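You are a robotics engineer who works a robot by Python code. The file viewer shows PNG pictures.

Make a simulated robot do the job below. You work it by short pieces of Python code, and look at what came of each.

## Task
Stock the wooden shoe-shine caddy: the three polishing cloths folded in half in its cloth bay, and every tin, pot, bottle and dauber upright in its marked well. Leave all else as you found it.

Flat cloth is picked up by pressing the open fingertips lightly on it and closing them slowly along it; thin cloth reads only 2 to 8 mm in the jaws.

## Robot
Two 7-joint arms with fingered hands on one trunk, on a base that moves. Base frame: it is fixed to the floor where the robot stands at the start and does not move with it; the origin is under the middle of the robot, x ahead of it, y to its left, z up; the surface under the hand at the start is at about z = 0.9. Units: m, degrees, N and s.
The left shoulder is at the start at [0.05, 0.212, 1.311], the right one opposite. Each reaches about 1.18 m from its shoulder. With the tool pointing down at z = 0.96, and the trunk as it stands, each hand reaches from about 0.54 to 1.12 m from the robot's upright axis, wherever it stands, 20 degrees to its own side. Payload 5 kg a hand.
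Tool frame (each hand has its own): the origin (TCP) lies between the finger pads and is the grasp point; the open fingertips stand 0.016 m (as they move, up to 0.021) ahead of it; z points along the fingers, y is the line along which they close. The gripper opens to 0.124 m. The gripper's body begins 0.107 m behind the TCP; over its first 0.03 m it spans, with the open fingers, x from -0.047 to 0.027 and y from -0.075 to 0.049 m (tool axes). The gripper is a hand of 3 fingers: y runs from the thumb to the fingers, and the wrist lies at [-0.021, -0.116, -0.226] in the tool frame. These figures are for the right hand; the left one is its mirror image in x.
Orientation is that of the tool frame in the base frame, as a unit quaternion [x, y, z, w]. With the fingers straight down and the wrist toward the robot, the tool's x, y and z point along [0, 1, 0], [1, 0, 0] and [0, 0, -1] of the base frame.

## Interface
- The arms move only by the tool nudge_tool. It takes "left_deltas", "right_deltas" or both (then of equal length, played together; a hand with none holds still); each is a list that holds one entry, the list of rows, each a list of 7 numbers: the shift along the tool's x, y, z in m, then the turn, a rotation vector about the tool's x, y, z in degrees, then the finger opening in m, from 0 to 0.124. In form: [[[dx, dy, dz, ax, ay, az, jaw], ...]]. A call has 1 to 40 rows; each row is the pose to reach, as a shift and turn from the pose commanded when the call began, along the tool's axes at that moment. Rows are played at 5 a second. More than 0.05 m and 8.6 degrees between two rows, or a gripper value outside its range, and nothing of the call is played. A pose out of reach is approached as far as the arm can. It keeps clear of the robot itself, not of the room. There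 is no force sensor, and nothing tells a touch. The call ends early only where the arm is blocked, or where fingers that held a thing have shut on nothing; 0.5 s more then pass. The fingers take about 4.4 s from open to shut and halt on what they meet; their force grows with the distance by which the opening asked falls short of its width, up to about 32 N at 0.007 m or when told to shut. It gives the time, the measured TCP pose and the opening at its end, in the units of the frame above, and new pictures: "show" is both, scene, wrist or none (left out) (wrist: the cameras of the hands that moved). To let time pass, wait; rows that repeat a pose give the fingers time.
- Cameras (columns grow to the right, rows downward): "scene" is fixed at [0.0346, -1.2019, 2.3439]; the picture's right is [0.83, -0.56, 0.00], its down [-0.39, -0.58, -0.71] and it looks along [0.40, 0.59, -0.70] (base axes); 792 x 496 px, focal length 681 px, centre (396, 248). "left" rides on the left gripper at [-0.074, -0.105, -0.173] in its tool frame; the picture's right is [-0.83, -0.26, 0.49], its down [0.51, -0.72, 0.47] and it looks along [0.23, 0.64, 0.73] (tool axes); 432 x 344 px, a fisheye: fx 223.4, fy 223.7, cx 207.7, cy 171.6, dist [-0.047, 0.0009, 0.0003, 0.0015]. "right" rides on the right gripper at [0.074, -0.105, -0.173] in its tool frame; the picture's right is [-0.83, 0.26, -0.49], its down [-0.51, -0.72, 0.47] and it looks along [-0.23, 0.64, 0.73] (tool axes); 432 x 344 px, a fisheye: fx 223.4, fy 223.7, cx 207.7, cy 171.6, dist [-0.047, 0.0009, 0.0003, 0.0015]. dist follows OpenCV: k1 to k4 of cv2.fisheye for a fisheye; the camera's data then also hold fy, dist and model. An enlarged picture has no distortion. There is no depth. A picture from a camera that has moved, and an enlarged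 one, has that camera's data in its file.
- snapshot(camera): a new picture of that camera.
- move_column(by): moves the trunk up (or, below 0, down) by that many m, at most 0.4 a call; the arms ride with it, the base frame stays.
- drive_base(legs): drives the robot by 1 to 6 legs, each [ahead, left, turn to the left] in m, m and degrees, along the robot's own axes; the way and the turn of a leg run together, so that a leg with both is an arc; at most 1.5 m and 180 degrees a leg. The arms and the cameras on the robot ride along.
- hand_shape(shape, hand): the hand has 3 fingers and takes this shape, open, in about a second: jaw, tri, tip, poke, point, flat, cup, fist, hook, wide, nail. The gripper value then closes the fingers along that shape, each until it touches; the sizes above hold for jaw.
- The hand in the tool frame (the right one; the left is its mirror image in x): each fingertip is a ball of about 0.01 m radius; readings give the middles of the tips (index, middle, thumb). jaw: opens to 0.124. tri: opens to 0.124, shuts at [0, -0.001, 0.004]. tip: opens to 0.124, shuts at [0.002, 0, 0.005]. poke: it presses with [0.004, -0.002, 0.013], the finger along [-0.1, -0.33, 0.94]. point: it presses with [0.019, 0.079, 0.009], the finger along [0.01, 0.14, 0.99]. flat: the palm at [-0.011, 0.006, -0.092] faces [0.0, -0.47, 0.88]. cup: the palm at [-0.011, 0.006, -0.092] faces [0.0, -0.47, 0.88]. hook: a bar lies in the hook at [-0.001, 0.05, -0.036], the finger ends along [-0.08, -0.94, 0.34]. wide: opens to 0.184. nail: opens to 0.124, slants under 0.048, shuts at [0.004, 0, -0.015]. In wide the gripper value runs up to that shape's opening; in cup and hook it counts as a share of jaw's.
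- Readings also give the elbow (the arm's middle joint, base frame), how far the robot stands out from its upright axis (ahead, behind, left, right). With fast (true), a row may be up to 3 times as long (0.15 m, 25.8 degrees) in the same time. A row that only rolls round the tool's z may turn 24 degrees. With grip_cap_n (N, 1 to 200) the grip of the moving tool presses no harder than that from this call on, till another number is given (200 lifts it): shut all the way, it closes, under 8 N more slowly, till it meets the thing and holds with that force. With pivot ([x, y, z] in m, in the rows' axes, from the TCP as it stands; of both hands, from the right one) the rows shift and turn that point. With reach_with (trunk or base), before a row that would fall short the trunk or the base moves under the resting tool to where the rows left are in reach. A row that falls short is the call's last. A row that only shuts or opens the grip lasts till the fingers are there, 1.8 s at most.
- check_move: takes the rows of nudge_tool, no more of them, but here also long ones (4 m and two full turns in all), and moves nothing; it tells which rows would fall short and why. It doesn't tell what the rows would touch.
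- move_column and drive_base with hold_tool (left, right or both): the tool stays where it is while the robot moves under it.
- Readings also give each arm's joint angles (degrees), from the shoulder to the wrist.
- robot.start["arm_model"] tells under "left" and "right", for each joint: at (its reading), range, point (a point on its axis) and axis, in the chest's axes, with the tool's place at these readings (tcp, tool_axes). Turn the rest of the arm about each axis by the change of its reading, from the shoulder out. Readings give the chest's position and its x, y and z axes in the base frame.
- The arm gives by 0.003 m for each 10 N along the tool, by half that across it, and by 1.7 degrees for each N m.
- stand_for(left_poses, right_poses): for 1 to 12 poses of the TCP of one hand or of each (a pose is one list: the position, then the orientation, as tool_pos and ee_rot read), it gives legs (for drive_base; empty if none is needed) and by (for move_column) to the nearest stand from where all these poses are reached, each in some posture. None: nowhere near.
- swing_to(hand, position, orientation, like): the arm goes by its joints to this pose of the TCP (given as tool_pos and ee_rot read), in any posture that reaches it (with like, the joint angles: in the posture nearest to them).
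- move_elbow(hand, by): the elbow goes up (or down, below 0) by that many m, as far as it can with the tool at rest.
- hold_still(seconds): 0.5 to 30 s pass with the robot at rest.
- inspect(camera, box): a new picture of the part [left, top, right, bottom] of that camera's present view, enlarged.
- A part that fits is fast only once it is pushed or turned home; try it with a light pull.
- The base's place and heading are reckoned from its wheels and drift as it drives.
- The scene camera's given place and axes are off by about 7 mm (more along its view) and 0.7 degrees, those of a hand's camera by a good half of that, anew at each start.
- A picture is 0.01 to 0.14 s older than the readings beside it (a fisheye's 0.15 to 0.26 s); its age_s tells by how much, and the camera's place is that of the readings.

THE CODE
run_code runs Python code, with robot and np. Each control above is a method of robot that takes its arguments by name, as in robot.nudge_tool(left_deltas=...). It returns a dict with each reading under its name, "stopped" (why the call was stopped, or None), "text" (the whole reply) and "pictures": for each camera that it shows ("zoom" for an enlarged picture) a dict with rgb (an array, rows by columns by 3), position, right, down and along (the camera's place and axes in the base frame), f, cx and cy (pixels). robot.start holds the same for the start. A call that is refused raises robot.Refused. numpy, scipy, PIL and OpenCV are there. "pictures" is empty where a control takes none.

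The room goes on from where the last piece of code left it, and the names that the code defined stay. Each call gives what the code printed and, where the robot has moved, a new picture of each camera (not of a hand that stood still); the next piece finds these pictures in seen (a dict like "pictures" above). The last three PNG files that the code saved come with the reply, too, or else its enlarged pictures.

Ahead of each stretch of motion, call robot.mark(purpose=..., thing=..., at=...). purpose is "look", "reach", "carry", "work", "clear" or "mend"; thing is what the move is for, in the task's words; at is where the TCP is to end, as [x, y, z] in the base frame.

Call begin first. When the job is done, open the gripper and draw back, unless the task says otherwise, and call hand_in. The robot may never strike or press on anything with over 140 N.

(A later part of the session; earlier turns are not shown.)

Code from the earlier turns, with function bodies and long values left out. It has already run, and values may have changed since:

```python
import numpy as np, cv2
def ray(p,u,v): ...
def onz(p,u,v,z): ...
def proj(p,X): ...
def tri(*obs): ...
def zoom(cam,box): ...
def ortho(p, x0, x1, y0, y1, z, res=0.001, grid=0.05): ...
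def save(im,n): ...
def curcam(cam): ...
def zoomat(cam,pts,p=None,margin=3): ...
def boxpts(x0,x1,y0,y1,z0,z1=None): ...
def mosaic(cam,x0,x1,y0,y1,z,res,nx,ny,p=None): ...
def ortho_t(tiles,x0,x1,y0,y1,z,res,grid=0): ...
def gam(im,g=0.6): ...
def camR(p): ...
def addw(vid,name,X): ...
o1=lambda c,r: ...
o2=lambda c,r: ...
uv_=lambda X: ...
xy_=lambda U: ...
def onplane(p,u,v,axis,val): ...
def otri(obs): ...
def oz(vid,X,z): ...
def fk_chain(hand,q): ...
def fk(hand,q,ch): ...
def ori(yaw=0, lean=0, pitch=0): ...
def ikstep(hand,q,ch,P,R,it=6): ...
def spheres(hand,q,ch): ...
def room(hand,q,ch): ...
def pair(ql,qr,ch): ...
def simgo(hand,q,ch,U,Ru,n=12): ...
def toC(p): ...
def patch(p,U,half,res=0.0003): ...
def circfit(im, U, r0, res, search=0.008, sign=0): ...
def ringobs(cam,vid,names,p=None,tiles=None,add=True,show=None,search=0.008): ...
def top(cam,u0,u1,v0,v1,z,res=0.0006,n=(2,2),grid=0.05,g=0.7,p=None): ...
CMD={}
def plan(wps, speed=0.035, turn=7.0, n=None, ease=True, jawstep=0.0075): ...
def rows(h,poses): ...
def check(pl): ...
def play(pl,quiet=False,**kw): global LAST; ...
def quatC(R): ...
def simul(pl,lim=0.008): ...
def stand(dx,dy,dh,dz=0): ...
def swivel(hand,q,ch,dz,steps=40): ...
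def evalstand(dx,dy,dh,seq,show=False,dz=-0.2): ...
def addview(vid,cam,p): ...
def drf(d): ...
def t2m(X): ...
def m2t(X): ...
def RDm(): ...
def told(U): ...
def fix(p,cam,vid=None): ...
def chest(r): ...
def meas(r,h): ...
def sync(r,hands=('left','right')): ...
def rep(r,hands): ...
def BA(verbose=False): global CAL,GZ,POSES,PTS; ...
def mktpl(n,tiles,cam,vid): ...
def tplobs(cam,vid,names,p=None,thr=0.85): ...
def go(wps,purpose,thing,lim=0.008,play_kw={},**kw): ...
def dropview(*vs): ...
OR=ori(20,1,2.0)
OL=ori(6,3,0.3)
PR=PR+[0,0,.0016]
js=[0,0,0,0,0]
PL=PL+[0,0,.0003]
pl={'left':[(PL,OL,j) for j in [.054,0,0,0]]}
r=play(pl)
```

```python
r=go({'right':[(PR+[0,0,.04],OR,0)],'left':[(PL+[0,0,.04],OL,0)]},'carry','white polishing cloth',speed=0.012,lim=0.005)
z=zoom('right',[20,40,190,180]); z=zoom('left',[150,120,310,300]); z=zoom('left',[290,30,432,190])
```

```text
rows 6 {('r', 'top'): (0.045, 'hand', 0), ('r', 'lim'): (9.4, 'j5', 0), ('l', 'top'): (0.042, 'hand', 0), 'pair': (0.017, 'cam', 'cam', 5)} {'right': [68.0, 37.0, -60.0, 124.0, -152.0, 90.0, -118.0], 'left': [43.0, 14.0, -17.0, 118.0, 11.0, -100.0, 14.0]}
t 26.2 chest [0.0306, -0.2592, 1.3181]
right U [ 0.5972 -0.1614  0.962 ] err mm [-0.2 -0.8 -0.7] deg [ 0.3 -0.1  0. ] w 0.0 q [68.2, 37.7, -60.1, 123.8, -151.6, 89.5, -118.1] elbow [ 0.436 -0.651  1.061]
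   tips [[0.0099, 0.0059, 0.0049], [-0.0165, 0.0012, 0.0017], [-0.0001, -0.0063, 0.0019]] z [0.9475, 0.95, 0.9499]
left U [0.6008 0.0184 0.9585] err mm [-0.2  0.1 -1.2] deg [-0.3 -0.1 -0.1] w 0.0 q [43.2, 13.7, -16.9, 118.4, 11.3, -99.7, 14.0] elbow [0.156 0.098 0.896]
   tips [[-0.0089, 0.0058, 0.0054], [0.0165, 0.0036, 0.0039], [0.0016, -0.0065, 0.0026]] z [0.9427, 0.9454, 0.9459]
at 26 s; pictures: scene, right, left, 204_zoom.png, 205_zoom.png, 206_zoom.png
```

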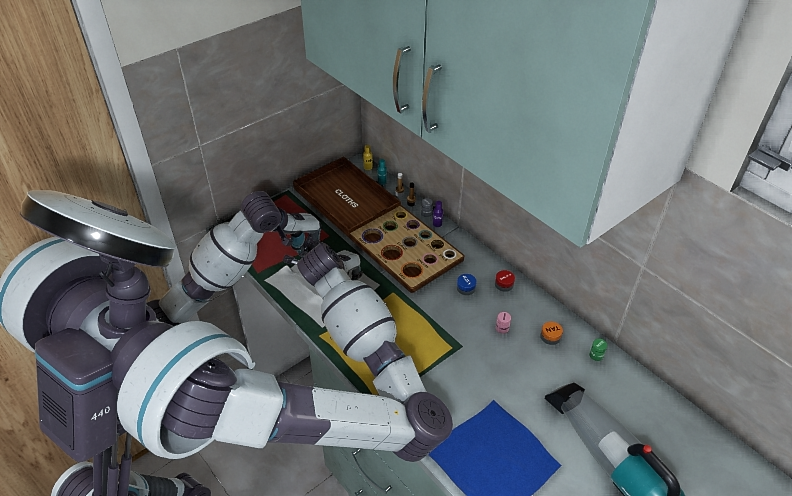

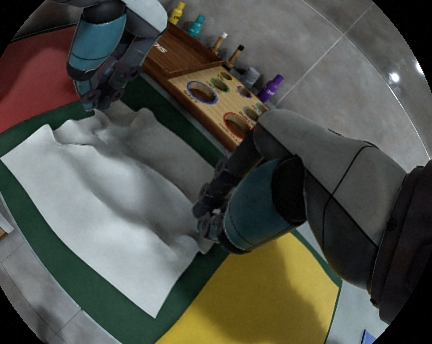

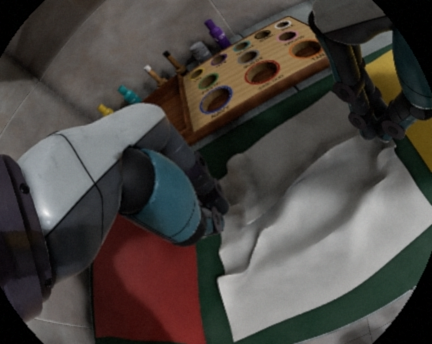

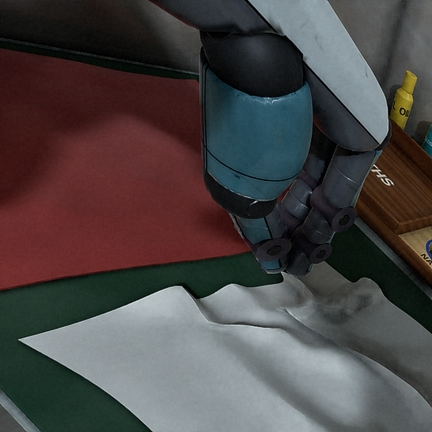

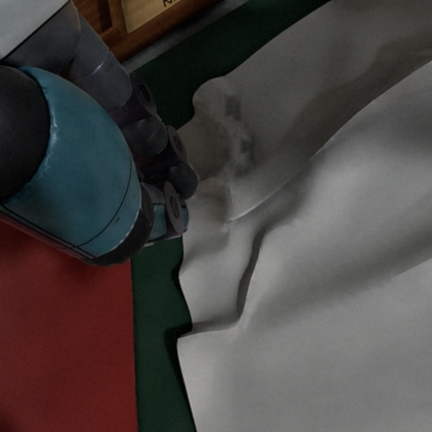

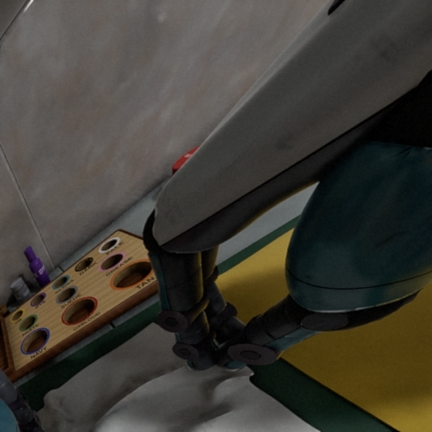

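```python
save(top('right',0.45,0.77,-0.24,0.1,0.907,res=0.0004,n=(3,3),g=0.8),'a.png')
save(top('left',0.45,0.77,-0.24,0.1,0.907,res=0.0004,n=(3,3),g=0.6),'b.png')
save(gam(zoom('right',[130,160,250,280])['rgb']),'c.png')
```

```text
at 26 s; pictures: a.png, b.png, c.png
```

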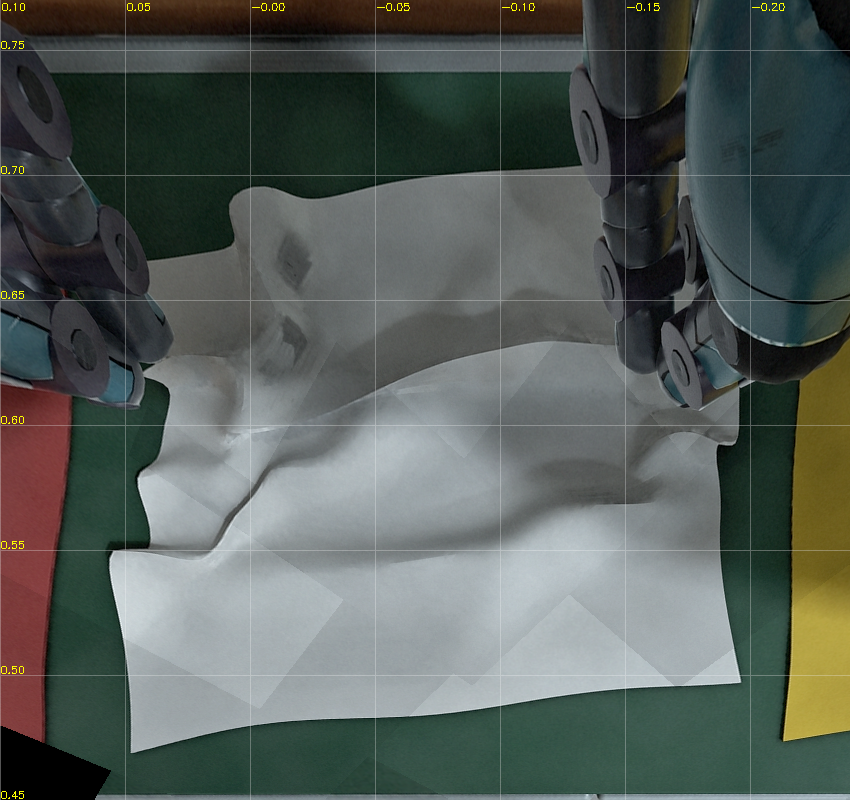

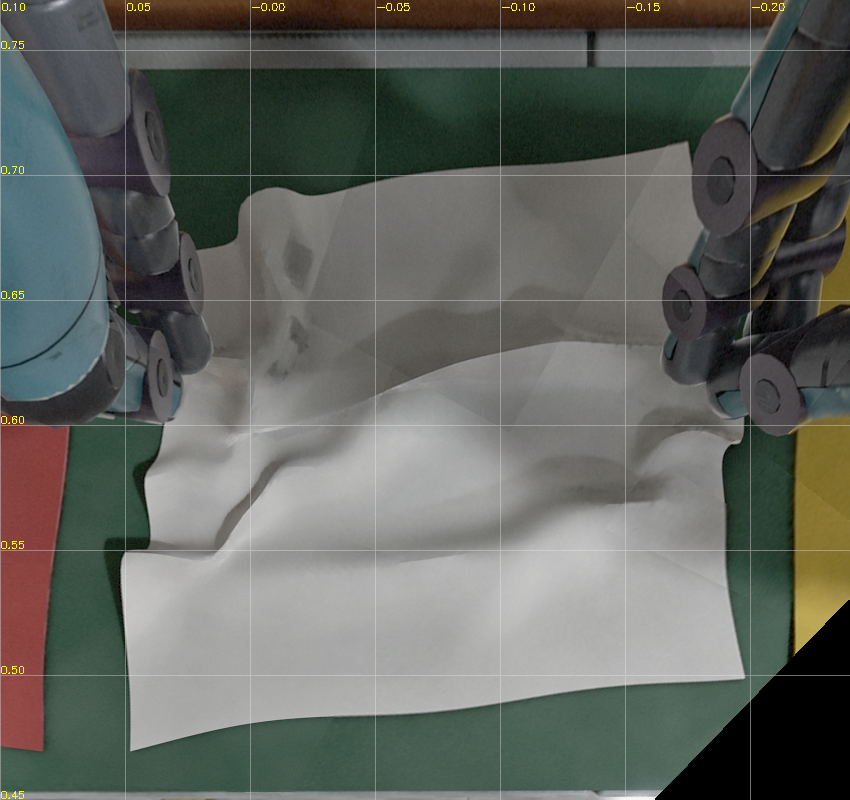

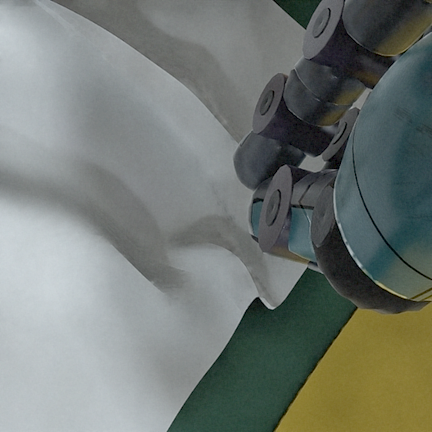

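```python
def cat(*pls):
    return {h:sum([p[h] for p in pls],[]) for h in pls[0]}
def chain(*segs):
    # segs: (wps, kwargs) planned one after another
    keep={h:list(c) for h,c in CMD.items()}; out=[]
    for wps,kw in segs:
        p=plan(wps,**kw); out.append(p)
        for h in p: CMD[h]=list(p[h][-1])
    CMD.update(keep); return cat(*out)
OLp=ori(6,3,12); ORp=ori(20,1,12)
pl=chain(({'right':[([.672,-.152,.945],ORp,0),([.68,-.152,.9205],ORp,0)],'left':[([.64,.024,.942],OLp,0),([.647,.025,.917],OLp,0)]},dict(speed=0.02)),
         ({'right':[([.716,-.166,.9205],ORp,0)],'left':[([.715,.03,.917],OLp,0)]},dict(speed=0.012)),
         ({'right':[([.705,-.166,.95],ori(20,1,9),0.008),([.615,-.162,.955],OR,.06)],'left':[([.705,.028,.948],ori(6,3,8),0.008),([.61,.018,.952],OL,.06)]},dict(speed=0.025,jawstep=0.007)))
if simul(pl,0.005):
    robot.mark(purpose='mend',thing='pull the white polishing cloth flat',at=told([.715,.03,.917]))
    r=play(pl)
```

```text
rows 28 {('r', 'top'): (0.043, 'hand', 7), ('r', 'lim'): (0.8, 'j5', 7), ('l', 'top'): (0.039, 'hand', 7), 'pair': (0.01, 'cam', 'cam', 2)} {'right': [69.0, 38.0, -61.0, 121.0, -151.0, 87.0, -119.0], 'left': [44.0, 13.0, -17.0, 117.0, 11.0, -99.0, 14.0]}
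at 26 s; pictures: none, as the robot has not moved
```

```python
ORp=ori(20,1,8)
pl=chain(({'right':[([.672,-.152,.945],ORp,0),([.678,-.152,.9205],ORp,0)],'left':[([.64,.024,.942],OLp,0),([.647,.025,.917],OLp,0)]},dict(speed=0.02)),
         ({'right':[([.712,-.166,.9205],ORp,0)],'left':[([.713,.03,.917],OLp,0)]},dict(speed=0.012)),
         ({'right':[([.703,-.166,.95],ori(20,1,7),0.008),([.615,-.162,.955],OR,.06)],'left':[([.705,.028,.948],ori(6,3,8),0.008),([.61,.018,.952],OL,.06)]},dict(speed=0.025,jawstep=0.007)))
if simul(pl,0.005):
    robot.mark(purpose='mend',thing='pull the white polishing cloth flat',at=told([.715,.03,.917]))
    r=play(pl)
    save(top('right',0.45,0.77,-0.24,0.1,0.906,res=0.0005,n=(2,2),g=0.8),'a.png')
    save(top('left',0.45,0.77,-0.24,0.1,0.906,res=0.0005,n=(2,2),g=0.6),'b.png')
    save(top('scene',0.45,0.77,-0.24,0.1,0.906,res=0.0005,n=(1,1),g=0.8),'c.png')
```

```text
rows 28 {('r', 'top'): (0.041, 'hand', 7), ('r', 'lim'): (5.6, 'j5', 7), ('l', 'top'): (0.039, 'hand', 7), 'pair': (0.008, 'cam', 'cam', 2)} {'right': [69.0, 38.0, -60.0, 121.0, -151.0, 88.0, -119.0], 'left': [44.0, 13.0, -17.0, 117.0, 11.0, -99.0, 14.0]}
t 32.5 chest [0.0306, -0.2593, 1.3177]
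right U [ 0.6146 -0.1627  0.9539] err mm [-0.4 -0.7 -1.1] deg [ 0.3 -0.3 -0.1] w 0.0422 q [68.4, 37.9, -60.2, 121.5, -151.7, 87.4, -119.0] elbow [ 0.437 -0.652  1.062]
   tips [[0.0092, 0.0324, 0.0046], [-0.0167, 0.0322, 0.0048], [0.0, -0.0327, 0.0032]] z [0.9408, 0.9401, 0.9394]
left U [0.6096 0.0177 0.9505] err mm [-0.4 -0.3 -1.5] deg [-0.1 -0.2 -0.1] w 0.0427 q [43.3, 13.2, -17.2, 116.9, 10.6, -98.4, 13.6] elbow [0.158 0.094 0.895]
   tips [[-0.0082, 0.0322, 0.0048], [0.0162, 0.0332, 0.0054], [0.0016, -0.0344, 0.0029]] z [0.9356, 0.9362, 0.9374]
at 33 s; pictures: scene, right, left, a.png, b.png, c.png
```

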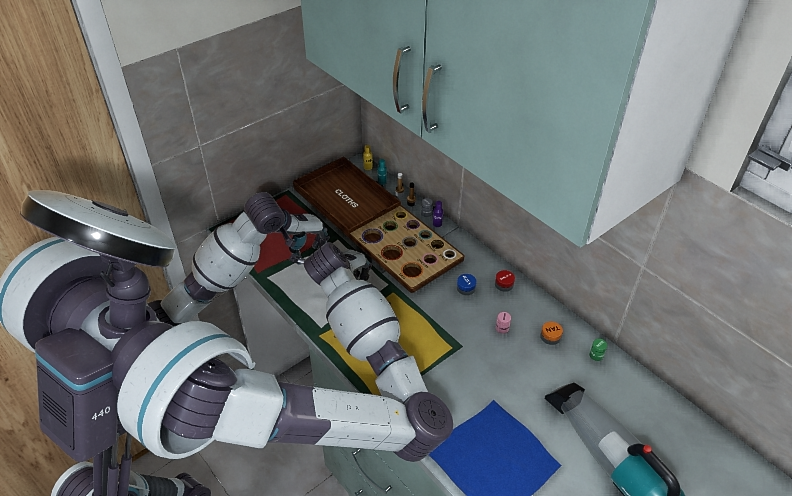

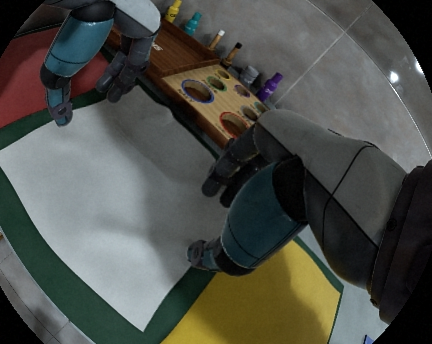

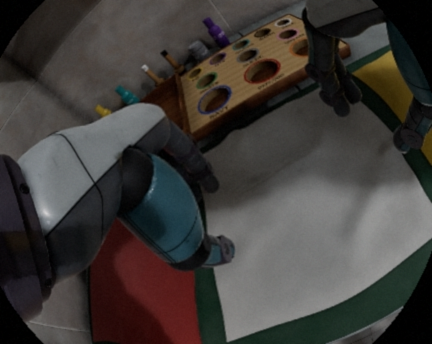

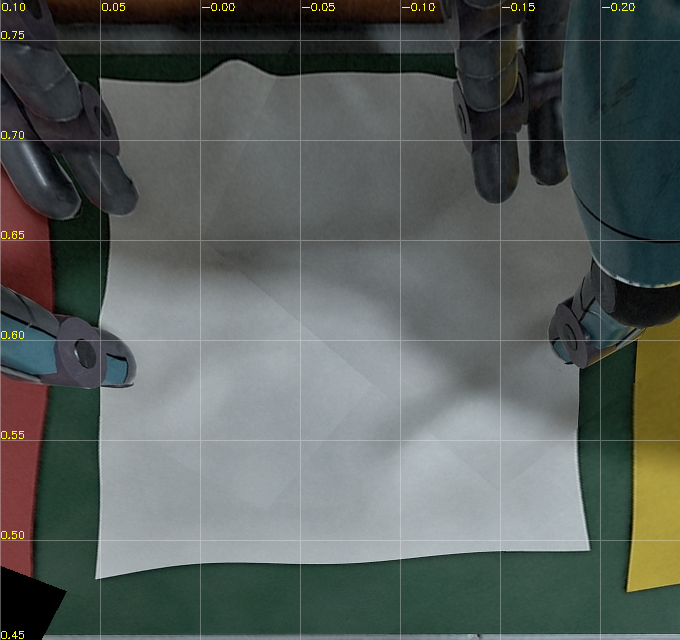

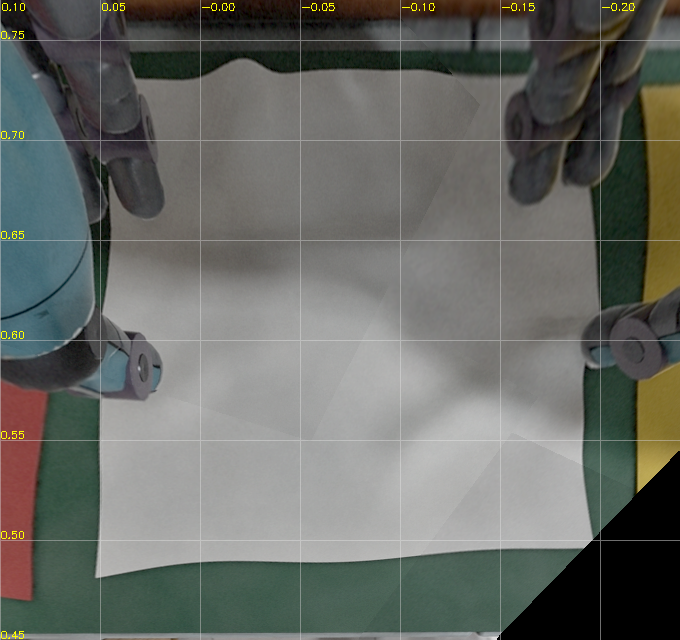

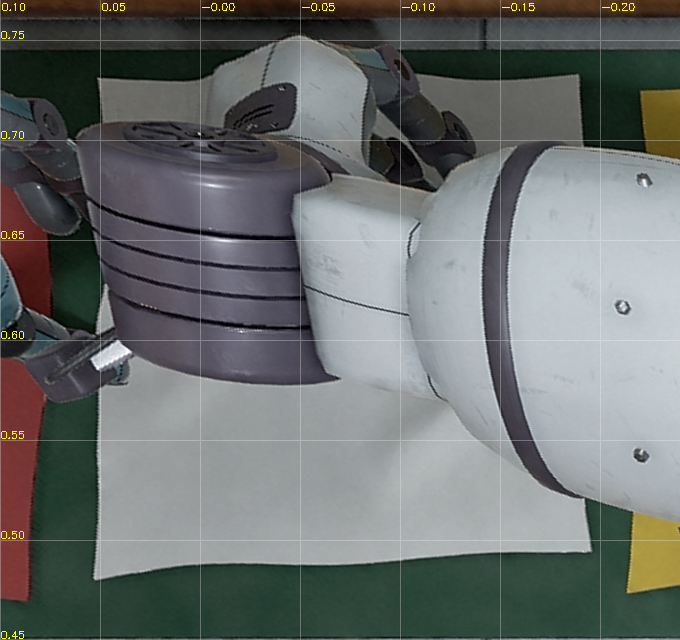

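```python
OL=ori(6,1.5,1.3); OR=ori(20,1,2.0)
PR=np.array([.609,-.16,.9197]); PL=np.array([.608,.016,.9157])
r=go({'right':[(PR,OR,.06)],'left':[(PL,OL,.06)]},'reach','white polishing cloth',speed=0.012,lim=0.003)
```

```text
rows 5 {('r', 'top'): (0.038, 'hand', 4), ('r', 'lim'): (9.5, 'j5', 4), ('l', 'top'): (0.033, 'hand', 4), 'pair': (0.014, 'cam', 'cam', 0)} {'right': [66.0, 38.0, -62.0, 120.0, -154.0, 85.0, -118.0], 'left': [40.0, 13.0, -17.0, 116.0, 10.0, -93.0, 14.0]}
t 34.2 chest [0.0289, -0.26, 1.3182]
right U [ 0.6085 -0.1608  0.9226] err mm [-0.5 -0.8  2.9] deg [ 0.3 -0.1 -0.1] w 0.0576 q [66.3, 37.9, -62.0, 120.4, -154.3, 85.0, -118.2] elbow [ 0.427 -0.654  1.05 ]
   tips [[0.0086, 0.0389, 0.0048], [-0.0164, 0.0382, 0.0046], [-0.0014, -0.0391, 0.0036]] z [0.9095, 0.9091, 0.9075]
left U [0.6069 0.0157 0.9187] err mm [-1.1 -0.3  3. ] deg [ 0.1  0.2 -0.2] w 0.0588 q [40.0, 13.4, -16.9, 115.9, 10.6, -93.6, 13.8] elbow [0.133 0.09  0.884]
   tips [[-0.0075, 0.0402, 0.005], [0.0158, 0.0404, 0.0052], [-0.0003, -0.0403, 0.0028]] z [0.9042, 0.9047, 0.9051]
at 34 s; pictures: scene, right, left
```

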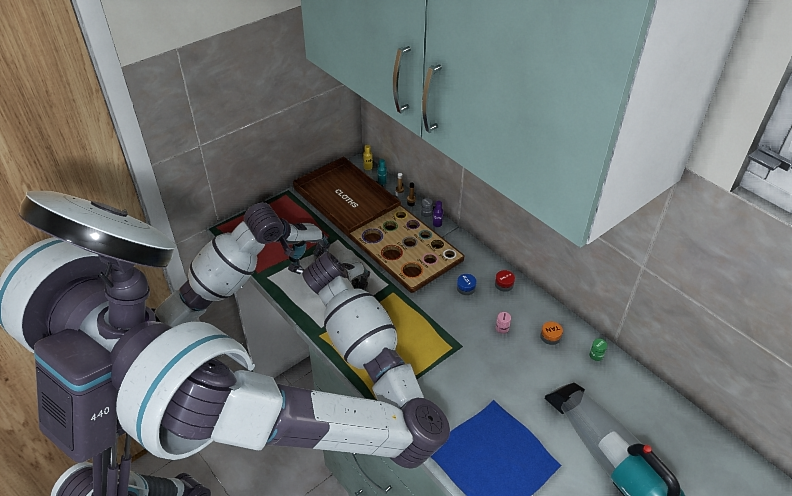

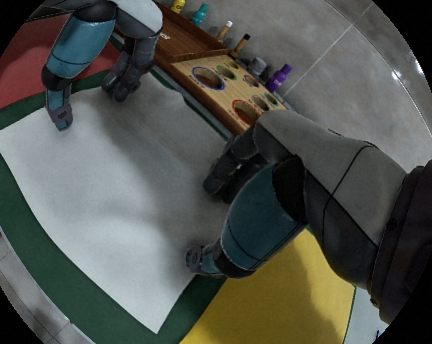

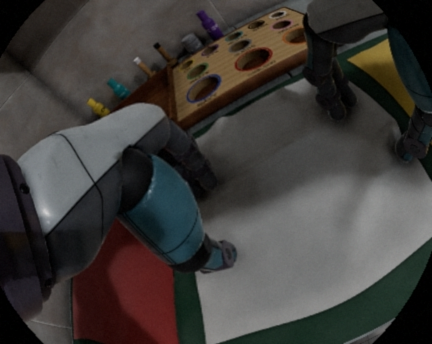

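```python
pl={'right':[(PR,OR,0)]*6,'left':[(PL,OL,0)]*6}
robot.mark(purpose='work',thing='pinch the white polishing cloth along its middle',at=told(PL))
r=play(pl)
z=zoom('right',[20,40,190,180]); z=zoom('left',[150,120,310,300]); z=zoom('left',[290,30,432,190])
```

```text
t 38.4 chest [0.0291, -0.2596, 1.3178]
right U [ 0.6079 -0.1599  0.9216] err mm [-1.1  0.1  1.9] deg [ 0.4 -0.3 -0.1] w 0.0 q [66.2, 37.9, -62.1, 120.6, -154.7, 84.8, -118.0] elbow [ 0.426 -0.654  1.049]
   tips [[0.0087, -0.0007, 0.0035], [-0.0167, -0.0027, 0.0029], [0.0, -0.0127, 0.0009]] z [0.9083, 0.9082, 0.9102]
left U [0.6065 0.0155 0.9179] err mm [-1.5 -0.5  2.2] deg [-0.   0.2 -0.2] w 0.0 q [39.9, 13.3, -16.9, 116.0, 10.5, -93.6, 13.9] elbow [0.133 0.089 0.883]
   tips [[-0.0092, -0.002, 0.0027], [0.0183, -0.0029, 0.0022], [0.0003, -0.0203, 0.0039]] z [0.9049, 0.9061, 0.9036]
at 38 s; pictures: scene, right, left, 246_zoom.png, 247_zoom.png, 248_zoom.png
```

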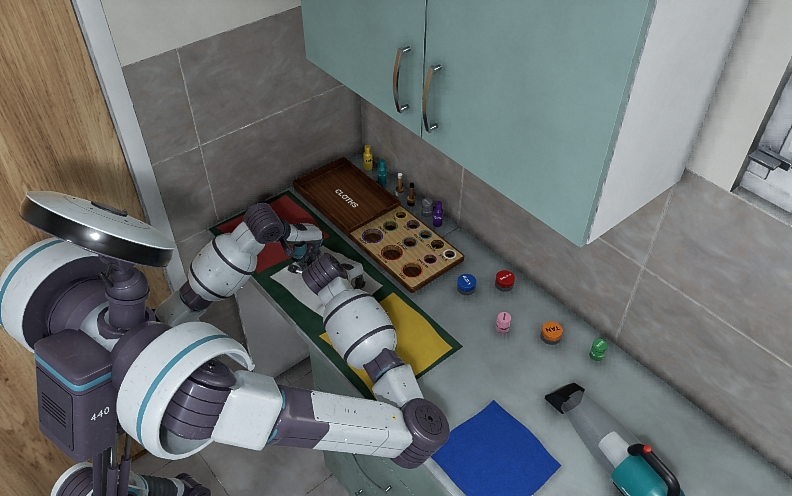

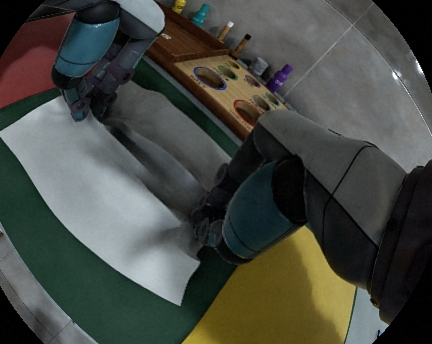

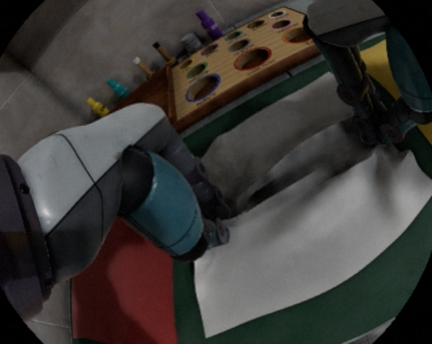

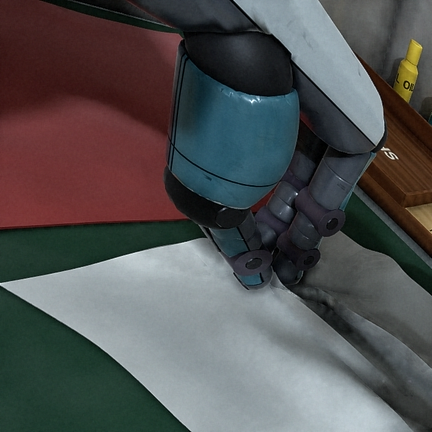

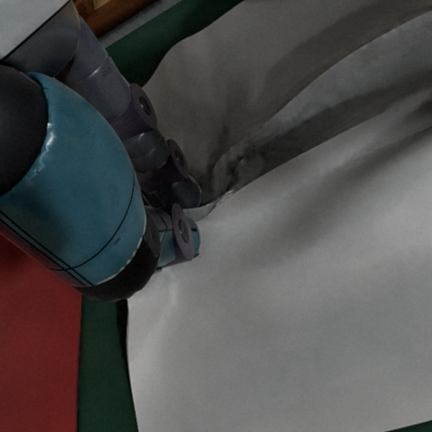

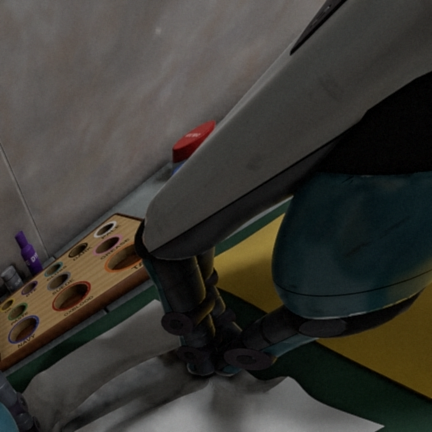

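```python
r=go({'right':[(PR+[0,0,.04],OR,0)],'left':[(PL+[0,0,.04],OL,0)]},'carry','white polishing cloth',speed=0.01,lim=0.003)
z=zoom('right',[20,40,190,180]); z=zoom('left',[150,120,310,300]); z=zoom('left',[290,30,432,190])
```

```text
rows 6 {('r', 'top'): (0.042, 'hand', 0), ('l', 'top'): (0.038, 'hand', 0), 'pair': (0.015, 'cam', 'cam', 0)} {'right': [69.0, 38.0, -60.0, 122.0, -151.0, 88.0, -119.0], 'left': [43.0, 13.0, -16.0, 117.0, 11.0, -98.0, 14.0]}
t 40.0 chest [0.0309, -0.2592, 1.3177]
right U [ 0.6088 -0.161   0.9591] err mm [-0.2 -1.  -0.6] deg [-0.   0.  -0.1] w 0.0 q [68.7, 37.5, -60.1, 122.2, -151.4, 88.8, -118.8] elbow [ 0.438 -0.649  1.062]
   tips [[0.0087, -0.0007, 0.0035], [-0.0167, -0.0027, 0.0029], [-0.001, -0.0124, 0.0023]] z [0.9457, 0.9458, 0.9464]
left U [0.6075 0.0163 0.9549] err mm [-0.5  0.3 -0.8] deg [ 0.2  0.  -0.1] w 0.0 q [42.9, 13.0, -16.4, 117.7, 11.4, -98.0, 13.9] elbow [0.155 0.093 0.893]
   tips [[-0.0092, -0.002, 0.0027], [0.0183, -0.0029, 0.0022], [0.0006, -0.0191, 0.0032]] z [0.9419, 0.9432, 0.9413]
at 41 s; pictures: scene, right, left, 251_zoom.png, 252_zoom.png, 253_zoom.png
```

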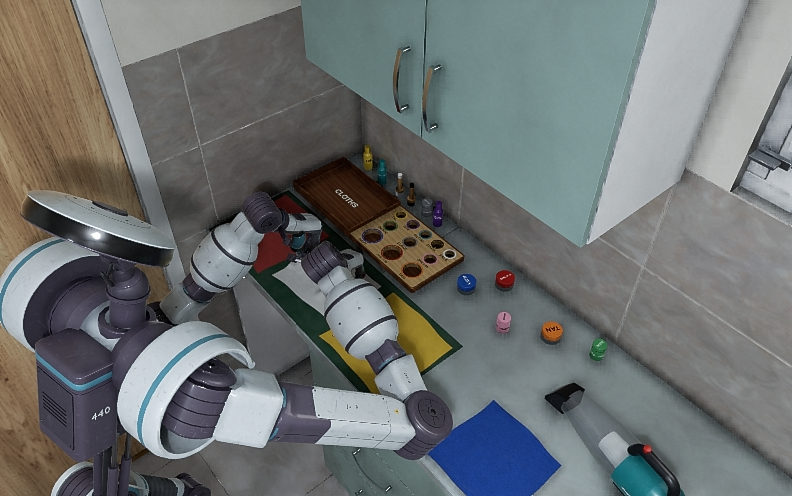

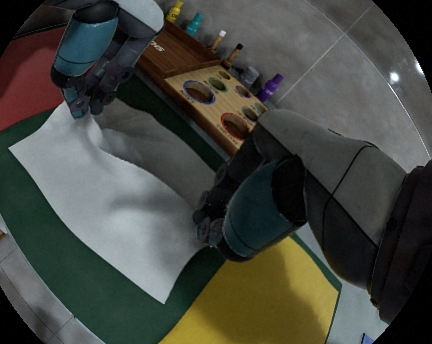

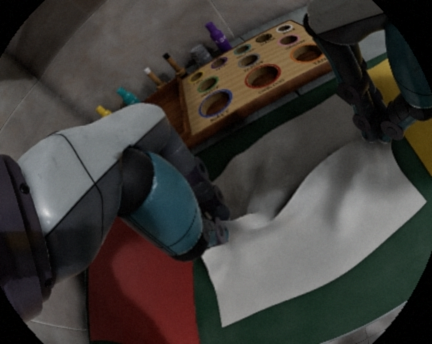

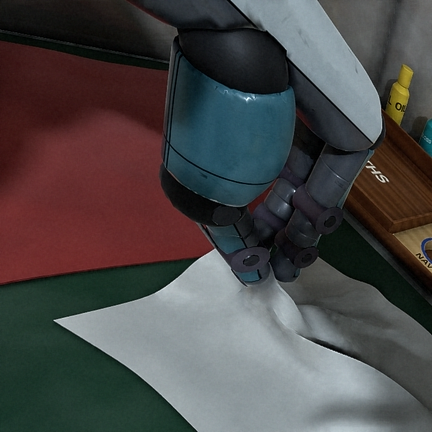

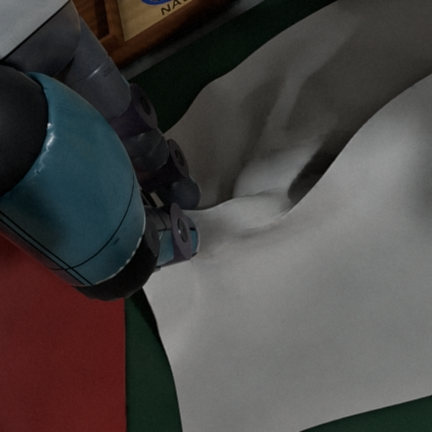

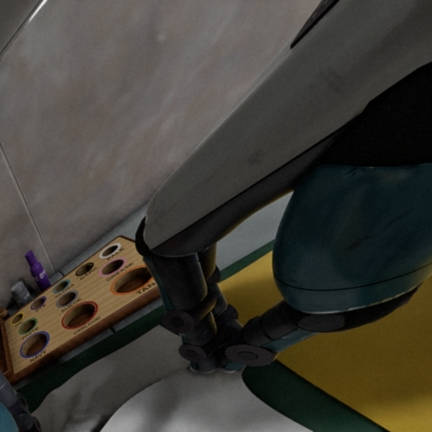

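```python
OLc=ori(6,4,5); ORc=ori(20,1,5)
r=go({'right':[(PR+[0.005,0,.11],ORc,0),([.65,-.14,1.075],ORc,0)],'left':[(PL+[0.005,0,.11],OLc,0),([.65,.038,1.071],OLc,0)]},'carry','white polishing cloth',speed=0.02,lim=0.003)
z=zoom('scene',[260,190,420,330]); z=zoom('left',[150,80,432,344]); z=zoom('right',[0,60,260,320])
```

```text
rows 9 {'pair': (0.01, 'cam', 'cam', 3)} {'right': [78.0, 34.0, -56.0, 120.0, -145.0, 94.0, -122.0], 'left': [55.0, 12.0, -16.0, 116.0, 13.0, -105.0, 12.0]}
t 43.5 chest [0.0302, -0.2595, 1.3184]
right U [ 0.6498 -0.1413  1.0748] err mm [-0.2 -1.3 -0.2] deg [-0.1  0.  -0.2] w 0.0 q [78.2, 34.1, -55.8, 119.5, -144.6, 94.1, -121.8] elbow [ 0.482 -0.615  1.113]
   tips [[0.0087, -0.0007, 0.0035], [-0.0167, -0.0027, 0.0029], [-0.001, -0.0124, 0.0023]] z [1.0614, 1.0614, 1.0614]
left U [0.6496 0.0383 1.0707] err mm [-0.4  0.3 -0.3] deg [ 0.1 -0.2 -0. ] w 0.0 q [55.0, 12.4, -15.6, 115.6, 12.6, -104.4, 11.9] elbow [0.238 0.109 0.949]
   tips [[-0.0092, -0.002, 0.0027], [0.0183, -0.0029, 0.0022], [0.0006, -0.0191, 0.0032]] z [1.0572, 1.0596, 1.0558]
at 44 s; pictures: scene, right, left, 256_zoom.png, 257_zoom.png, 258_zoom.png
```

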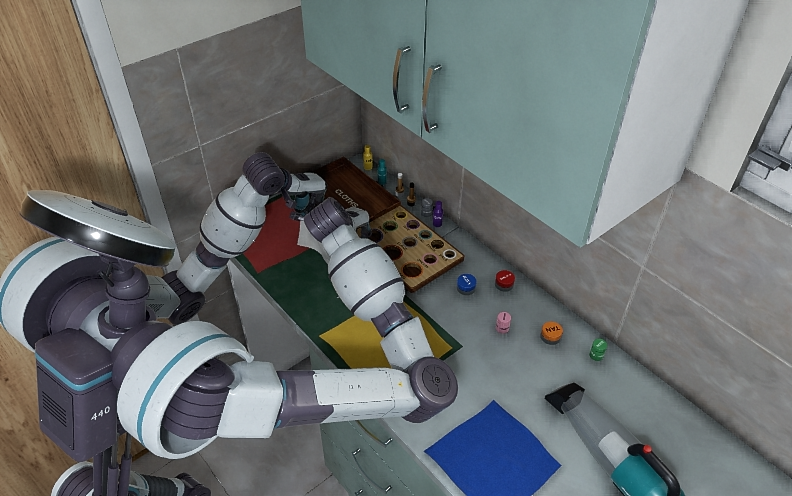

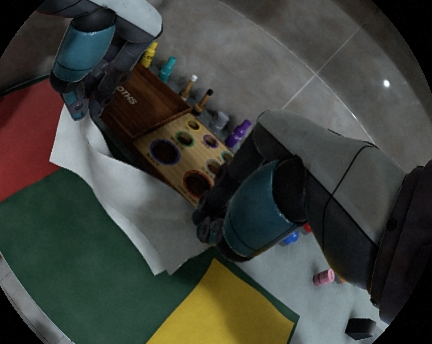

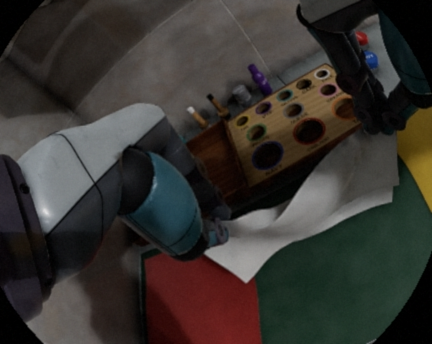

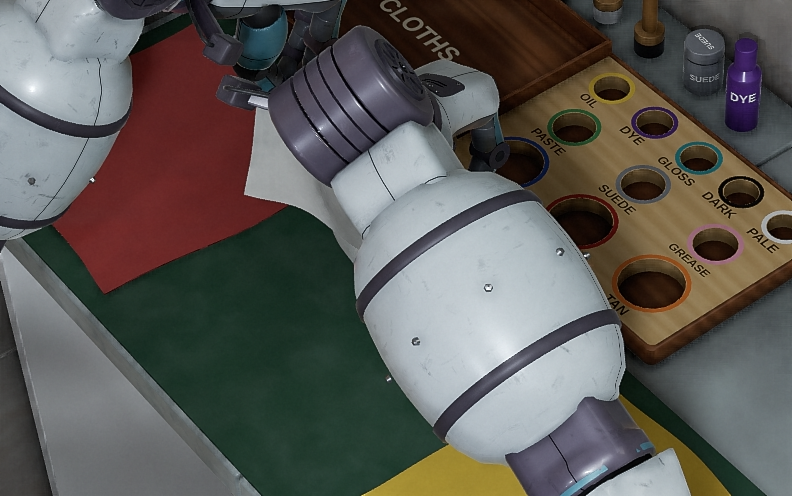

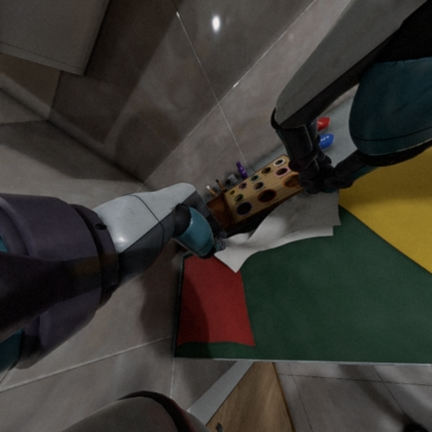

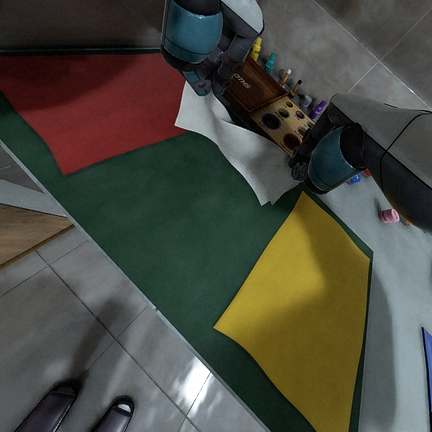

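```python
pL=fix(curcam('left'),'left'); pR=fix(curcam('right'),'right')
zs=fix(zoom('scene',[260,190,420,330]),'scene')
def triC(*o):
    X,e=tri(*o); return uv_(X).round(4),e
print('NL',triC((pL,248,283),(pR,50,161),(zs,245,194)),triC((pL,248,283),(pR,50,161)))
print('NR',triC((pL,391,202),(pR,155,275)),'FR',triC((pL,398,184),(pR,169,275)))
save(gam(zoom('left',[190,170,330,300])['rgb']),'a.png'); save(gam(zoom('left',[290,110,420,240])['rgb']),'b.png'); save(gam(zoom('right',[40,90,220,290])['rgb']),'c.png')
```

```text
NL (array([0.5996, 0.0645, 0.9558]), [0.0005, 0.0008, 0.0008]) (array([0.5985, 0.0614, 0.9616]), [0.0002, 0.0002])
NR (array([ 0.6174, -0.1567,  0.9322]), [0.0004, 0.0004]) FR (array([ 0.6207, -0.1661,  0.9666]), [0.0017, 0.0017])
at 44 s; pictures: a.png, b.png, c.png
```

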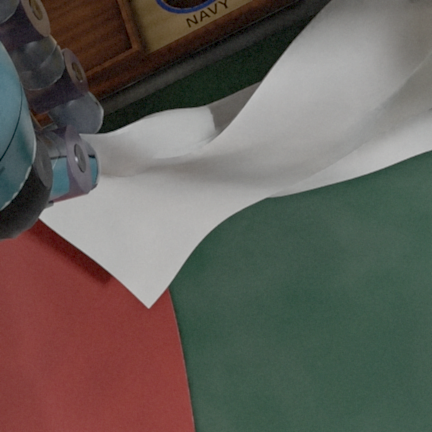

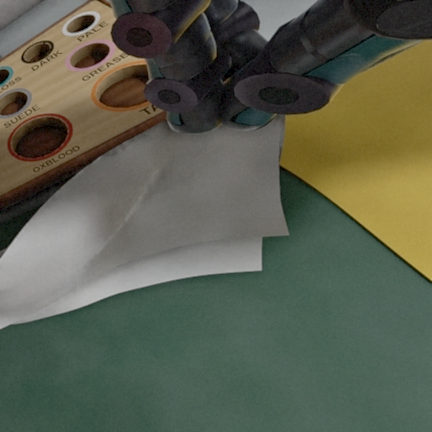

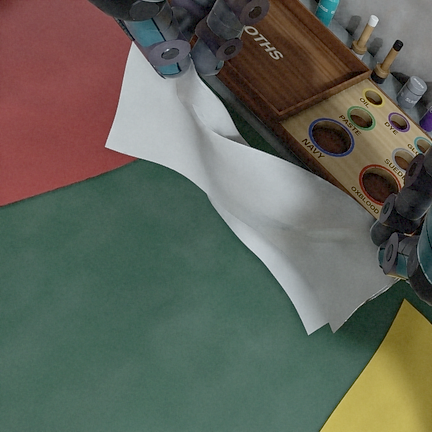

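```python
def both(u,v,z,pt=5,j=0,sep=0.178,dzr=0.004,ll=4):
    return ([u,v-sep/2,z+dzr],ori(20,1,pt),j),([u,v+sep/2,z],ori(6,ll,pt),j)
def W2(*L): return {'right':[l[0] for l in L],'left':[l[1] for l in L]}
r=go(W2(both(.73,.11,1.09),both(.825,.183,1.075)),'carry','white polishing cloth',speed=0.03,lim=0.003)
```

```text
rows 14 {('l', 'side'): (0.024, 'wrist', 13), 'pair': (0.012, 'cam', 'cam', 0)} {'right': [92.0, 5.0, -61.0, 68.0, -148.0, 78.0, -132.0], 'left': [74.0, 18.0, -9.0, 72.0, 22.0, -82.0, -7.0]}
t 47.7 chest [0.0306, -0.2596, 1.318]
right U [0.8248 0.0932 1.0798] err mm [-0.2 -0.8  0.8] deg [-0.  -0.3 -0. ] w 0.0 q [97.5, 7.3, -71.3, 68.5, -140.6, 73.8, -126.7] elbow [ 0.535 -0.378  1.22 ]
   tips [[0.0087, -0.0007, 0.0035], [-0.0167, -0.0027, 0.0029], [-0.001, -0.0124, 0.0023]] z [1.0664, 1.0664, 1.0664]
left U [0.8249 0.2715 1.0739] err mm [-0.1 -0.5 -1.1] deg [ 0.  -0.1 -0.1] w 0.0 q [73.7, 17.8, -8.6, 71.9, 21.7, -81.7, -6.6] elbow [0.315 0.177 1.07 ]
   tips [[-0.0092, -0.002, 0.0027], [0.0183, -0.0029, 0.0022], [0.0006, -0.0191, 0.0032]] z [1.0604, 1.0627, 1.0591]
at 48 s; pictures: scene, right, left
```

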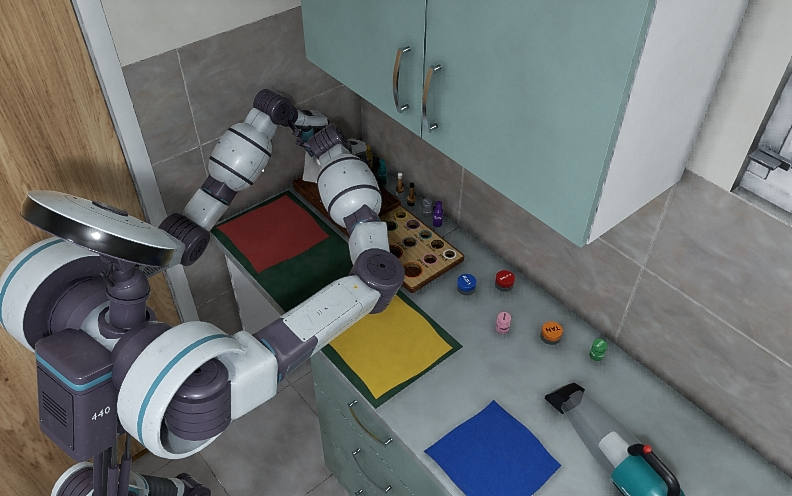

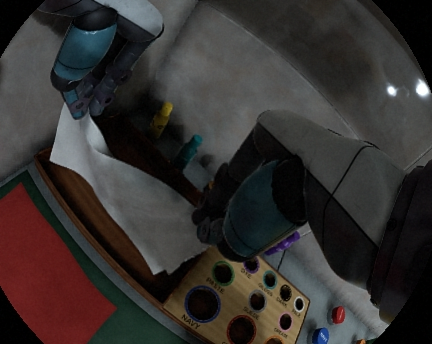

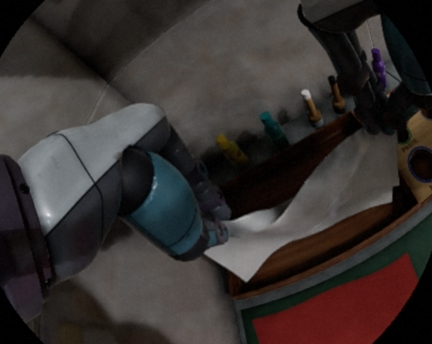

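```python
zs=fix(zoom('scene',[280,110,400,200]),'scene'); save(gam(zs['rgb']),'a.png')
pL=fix(curcam('left'),'left'); pR=fix(curcam('right'),'right')
zl=fix(zoom('left',[330,130,420,220]),'left'); zr=fix(zoom('right',[120,210,210,300]),'right'); save(np.hstack([gam(zl['rgb']),gam(zr['rgb'])]),'b.png')
```

```text
at 48 s; pictures: a.png, b.png
```

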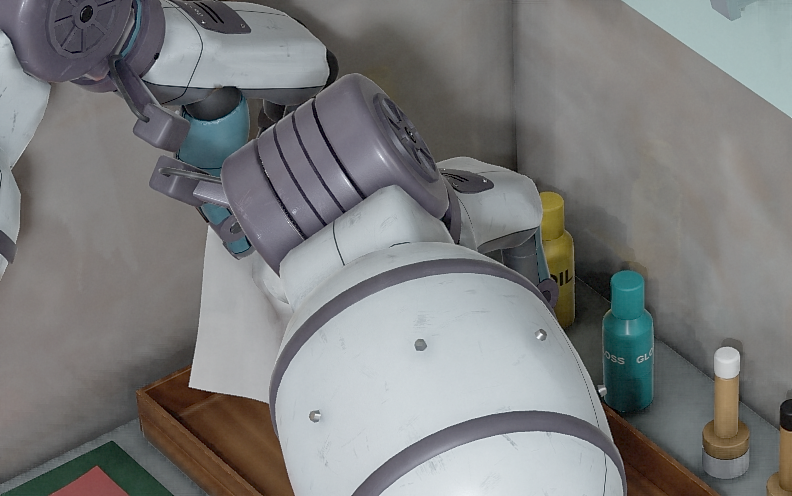

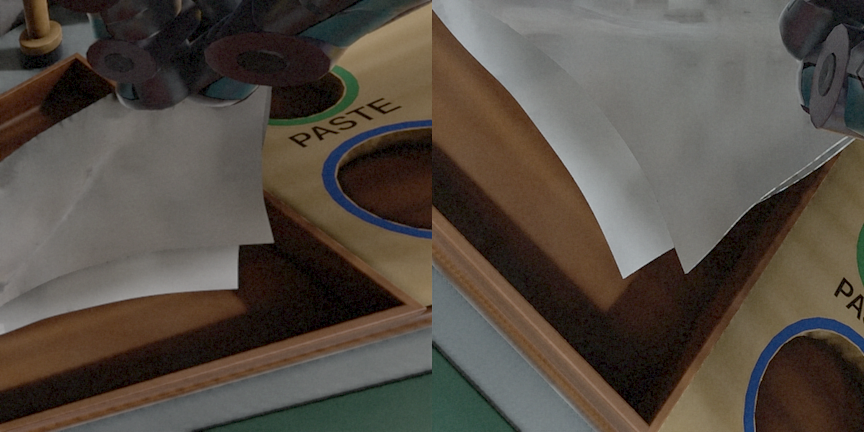

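```python
print('long',triC((zl,238,289),(zr,191,278)),'short',triC((zl,273,243),(zr,254,274)))
print('NL',triC((pL,248,283),(pR,50,161),(zs,189,386)))
print('top left',triC((pL,205,254),(pR,64,102),(zs,208,224)))
```

```text
long (array([0.7898, 0.0786, 0.9432]), [0.0003, 0.0003]) short (array([0.7941, 0.0675, 0.9724]), [0.0004, 0.0004])
NL (array([0.7755, 0.2979, 0.9599]), [0.0009, 0.0013, 0.0005])
top left (array([0.7833, 0.2742, 1.0855]), [0.0021, 0.0007, 0.0021])
at 48 s; pictures: none, as the robot has not moved
```

```python
r=go(W2(both(.828,.183,1.04),both(.817,.183,1.006)),'work','fold the white polishing cloth into the bay',speed=0.015,lim=0.003)
zl=fix(zoom('left',[330,100,432,200]),'left'); zr=fix(zoom('right',[120,190,230,300]),'right'); save(np.hstack([gam(zl['rgb']),gam(zr['rgb'])]),'b.png')
zl2=fix(zoom('left',[190,170,330,300]),'left'); zr2=fix(zoom('right',[30,70,160,200]),'right'); save(np.hstack([gam(zl2['rgb']),gam(zr2['rgb'])]),'c.png')
```

```text
rows 7 {('l', 'side'): (0.024, 'wrist', 0), 'pair': (0.012, 'cam', 'cam', 0)} {'right': [93.0, 7.0, -73.0, 69.0, -144.0, 70.0, -124.0], 'left': [68.0, 18.0, -8.0, 72.0, 21.0, -77.0, -7.0]}
t 50.1 chest [0.0304, -0.2595, 1.3184]
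right U [0.8165 0.0929 1.0105] err mm [-0.5 -1.1  0.5] deg [ 0.3 -0.1 -0.1] w 0.0 q [95.1, 8.3, -76.8, 69.0, -141.5, 68.9, -122.2] elbow [ 0.531 -0.387  1.198]
   tips [[0.0087, -0.0007, 0.0035], [-0.0167, -0.0027, 0.0029], [-0.001, -0.0124, 0.0023]] z [0.9971, 0.997, 0.9971]
left U [0.817  0.2721 1.0058] err mm [-0.   0.1 -0.2] deg [ 0.2 -0.1 -0. ] w 0.0 q [68.2, 17.9, -8.3, 72.4, 21.5, -76.7, -6.9] elbow [0.29  0.171 1.035]
   tips [[-0.0092, -0.002, 0.0027], [0.0183, -0.0029, 0.0022], [0.0006, -0.0191, 0.0032]] z [0.9923, 0.9947, 0.9909]
at 50 s; pictures: scene, right, left, b.png, c.png
```

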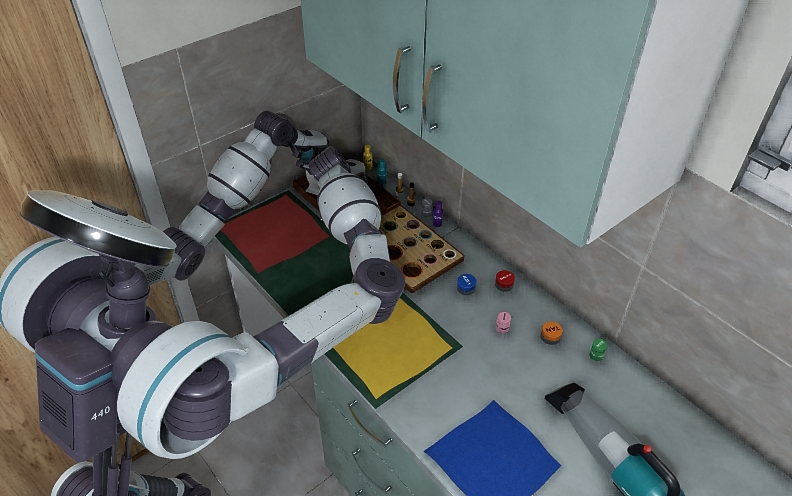

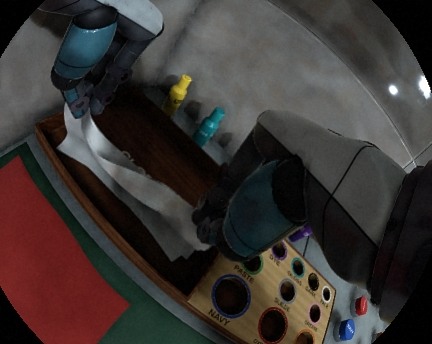

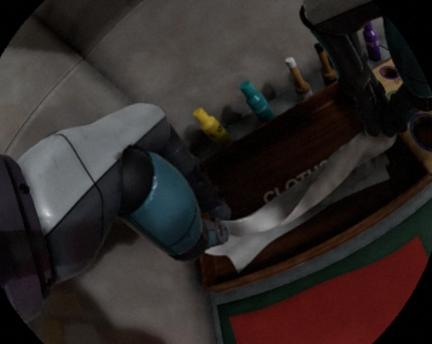

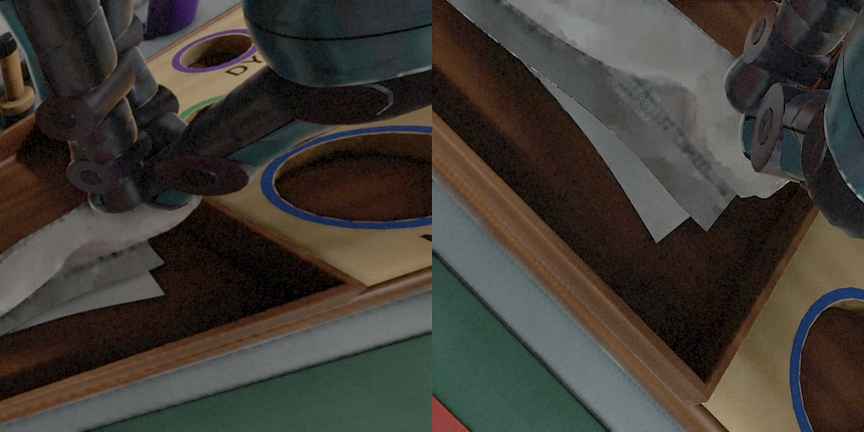

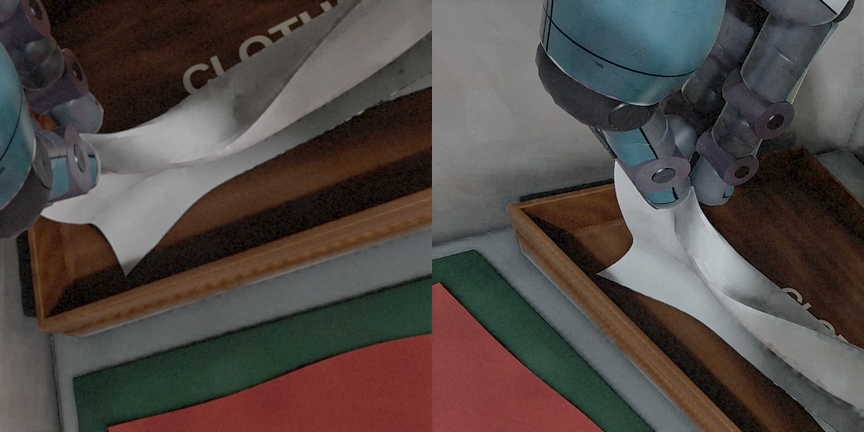

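```python
def onzC(p,u,v,z): return uv_(onz(p,u,v,z)).round(4)
print('long',triC((zl,164,295),(zr,224,242)),onzC(zl,164,295,.908),'short',triC((zl,164,263),(zr,275,231)),onzC(zl,164,263,.91))
print('NL',triC((zl2,127,276),(zr2,165,273)),onzC(zl2,127,276,.91))
print('bay corner',triC((zl,349,284),(zr,271,385)), triC((zl2,50,317),(zr2,90,206)))
```

```text
long (array([0.7968, 0.0792, 0.9161]), [0.0001, 0.0001]) [0.7997 0.076  0.908 ] short (array([0.8146, 0.0659, 0.915 ]), [0.0001, 0.0001]) [0.8166 0.0637 0.91  ]
NL (array([0.7749, 0.2917, 0.9256]), [0.0001, 0.0001]) [0.7794 0.2991 0.91  ]
bay corner (array([0.7632, 0.0449, 0.9456]), [0.0003, 0.0003]) (array([0.758 , 0.3113, 0.9644]), [0.0002, 0.0002])
at 50 s; pictures: none, as the robot has not moved
```

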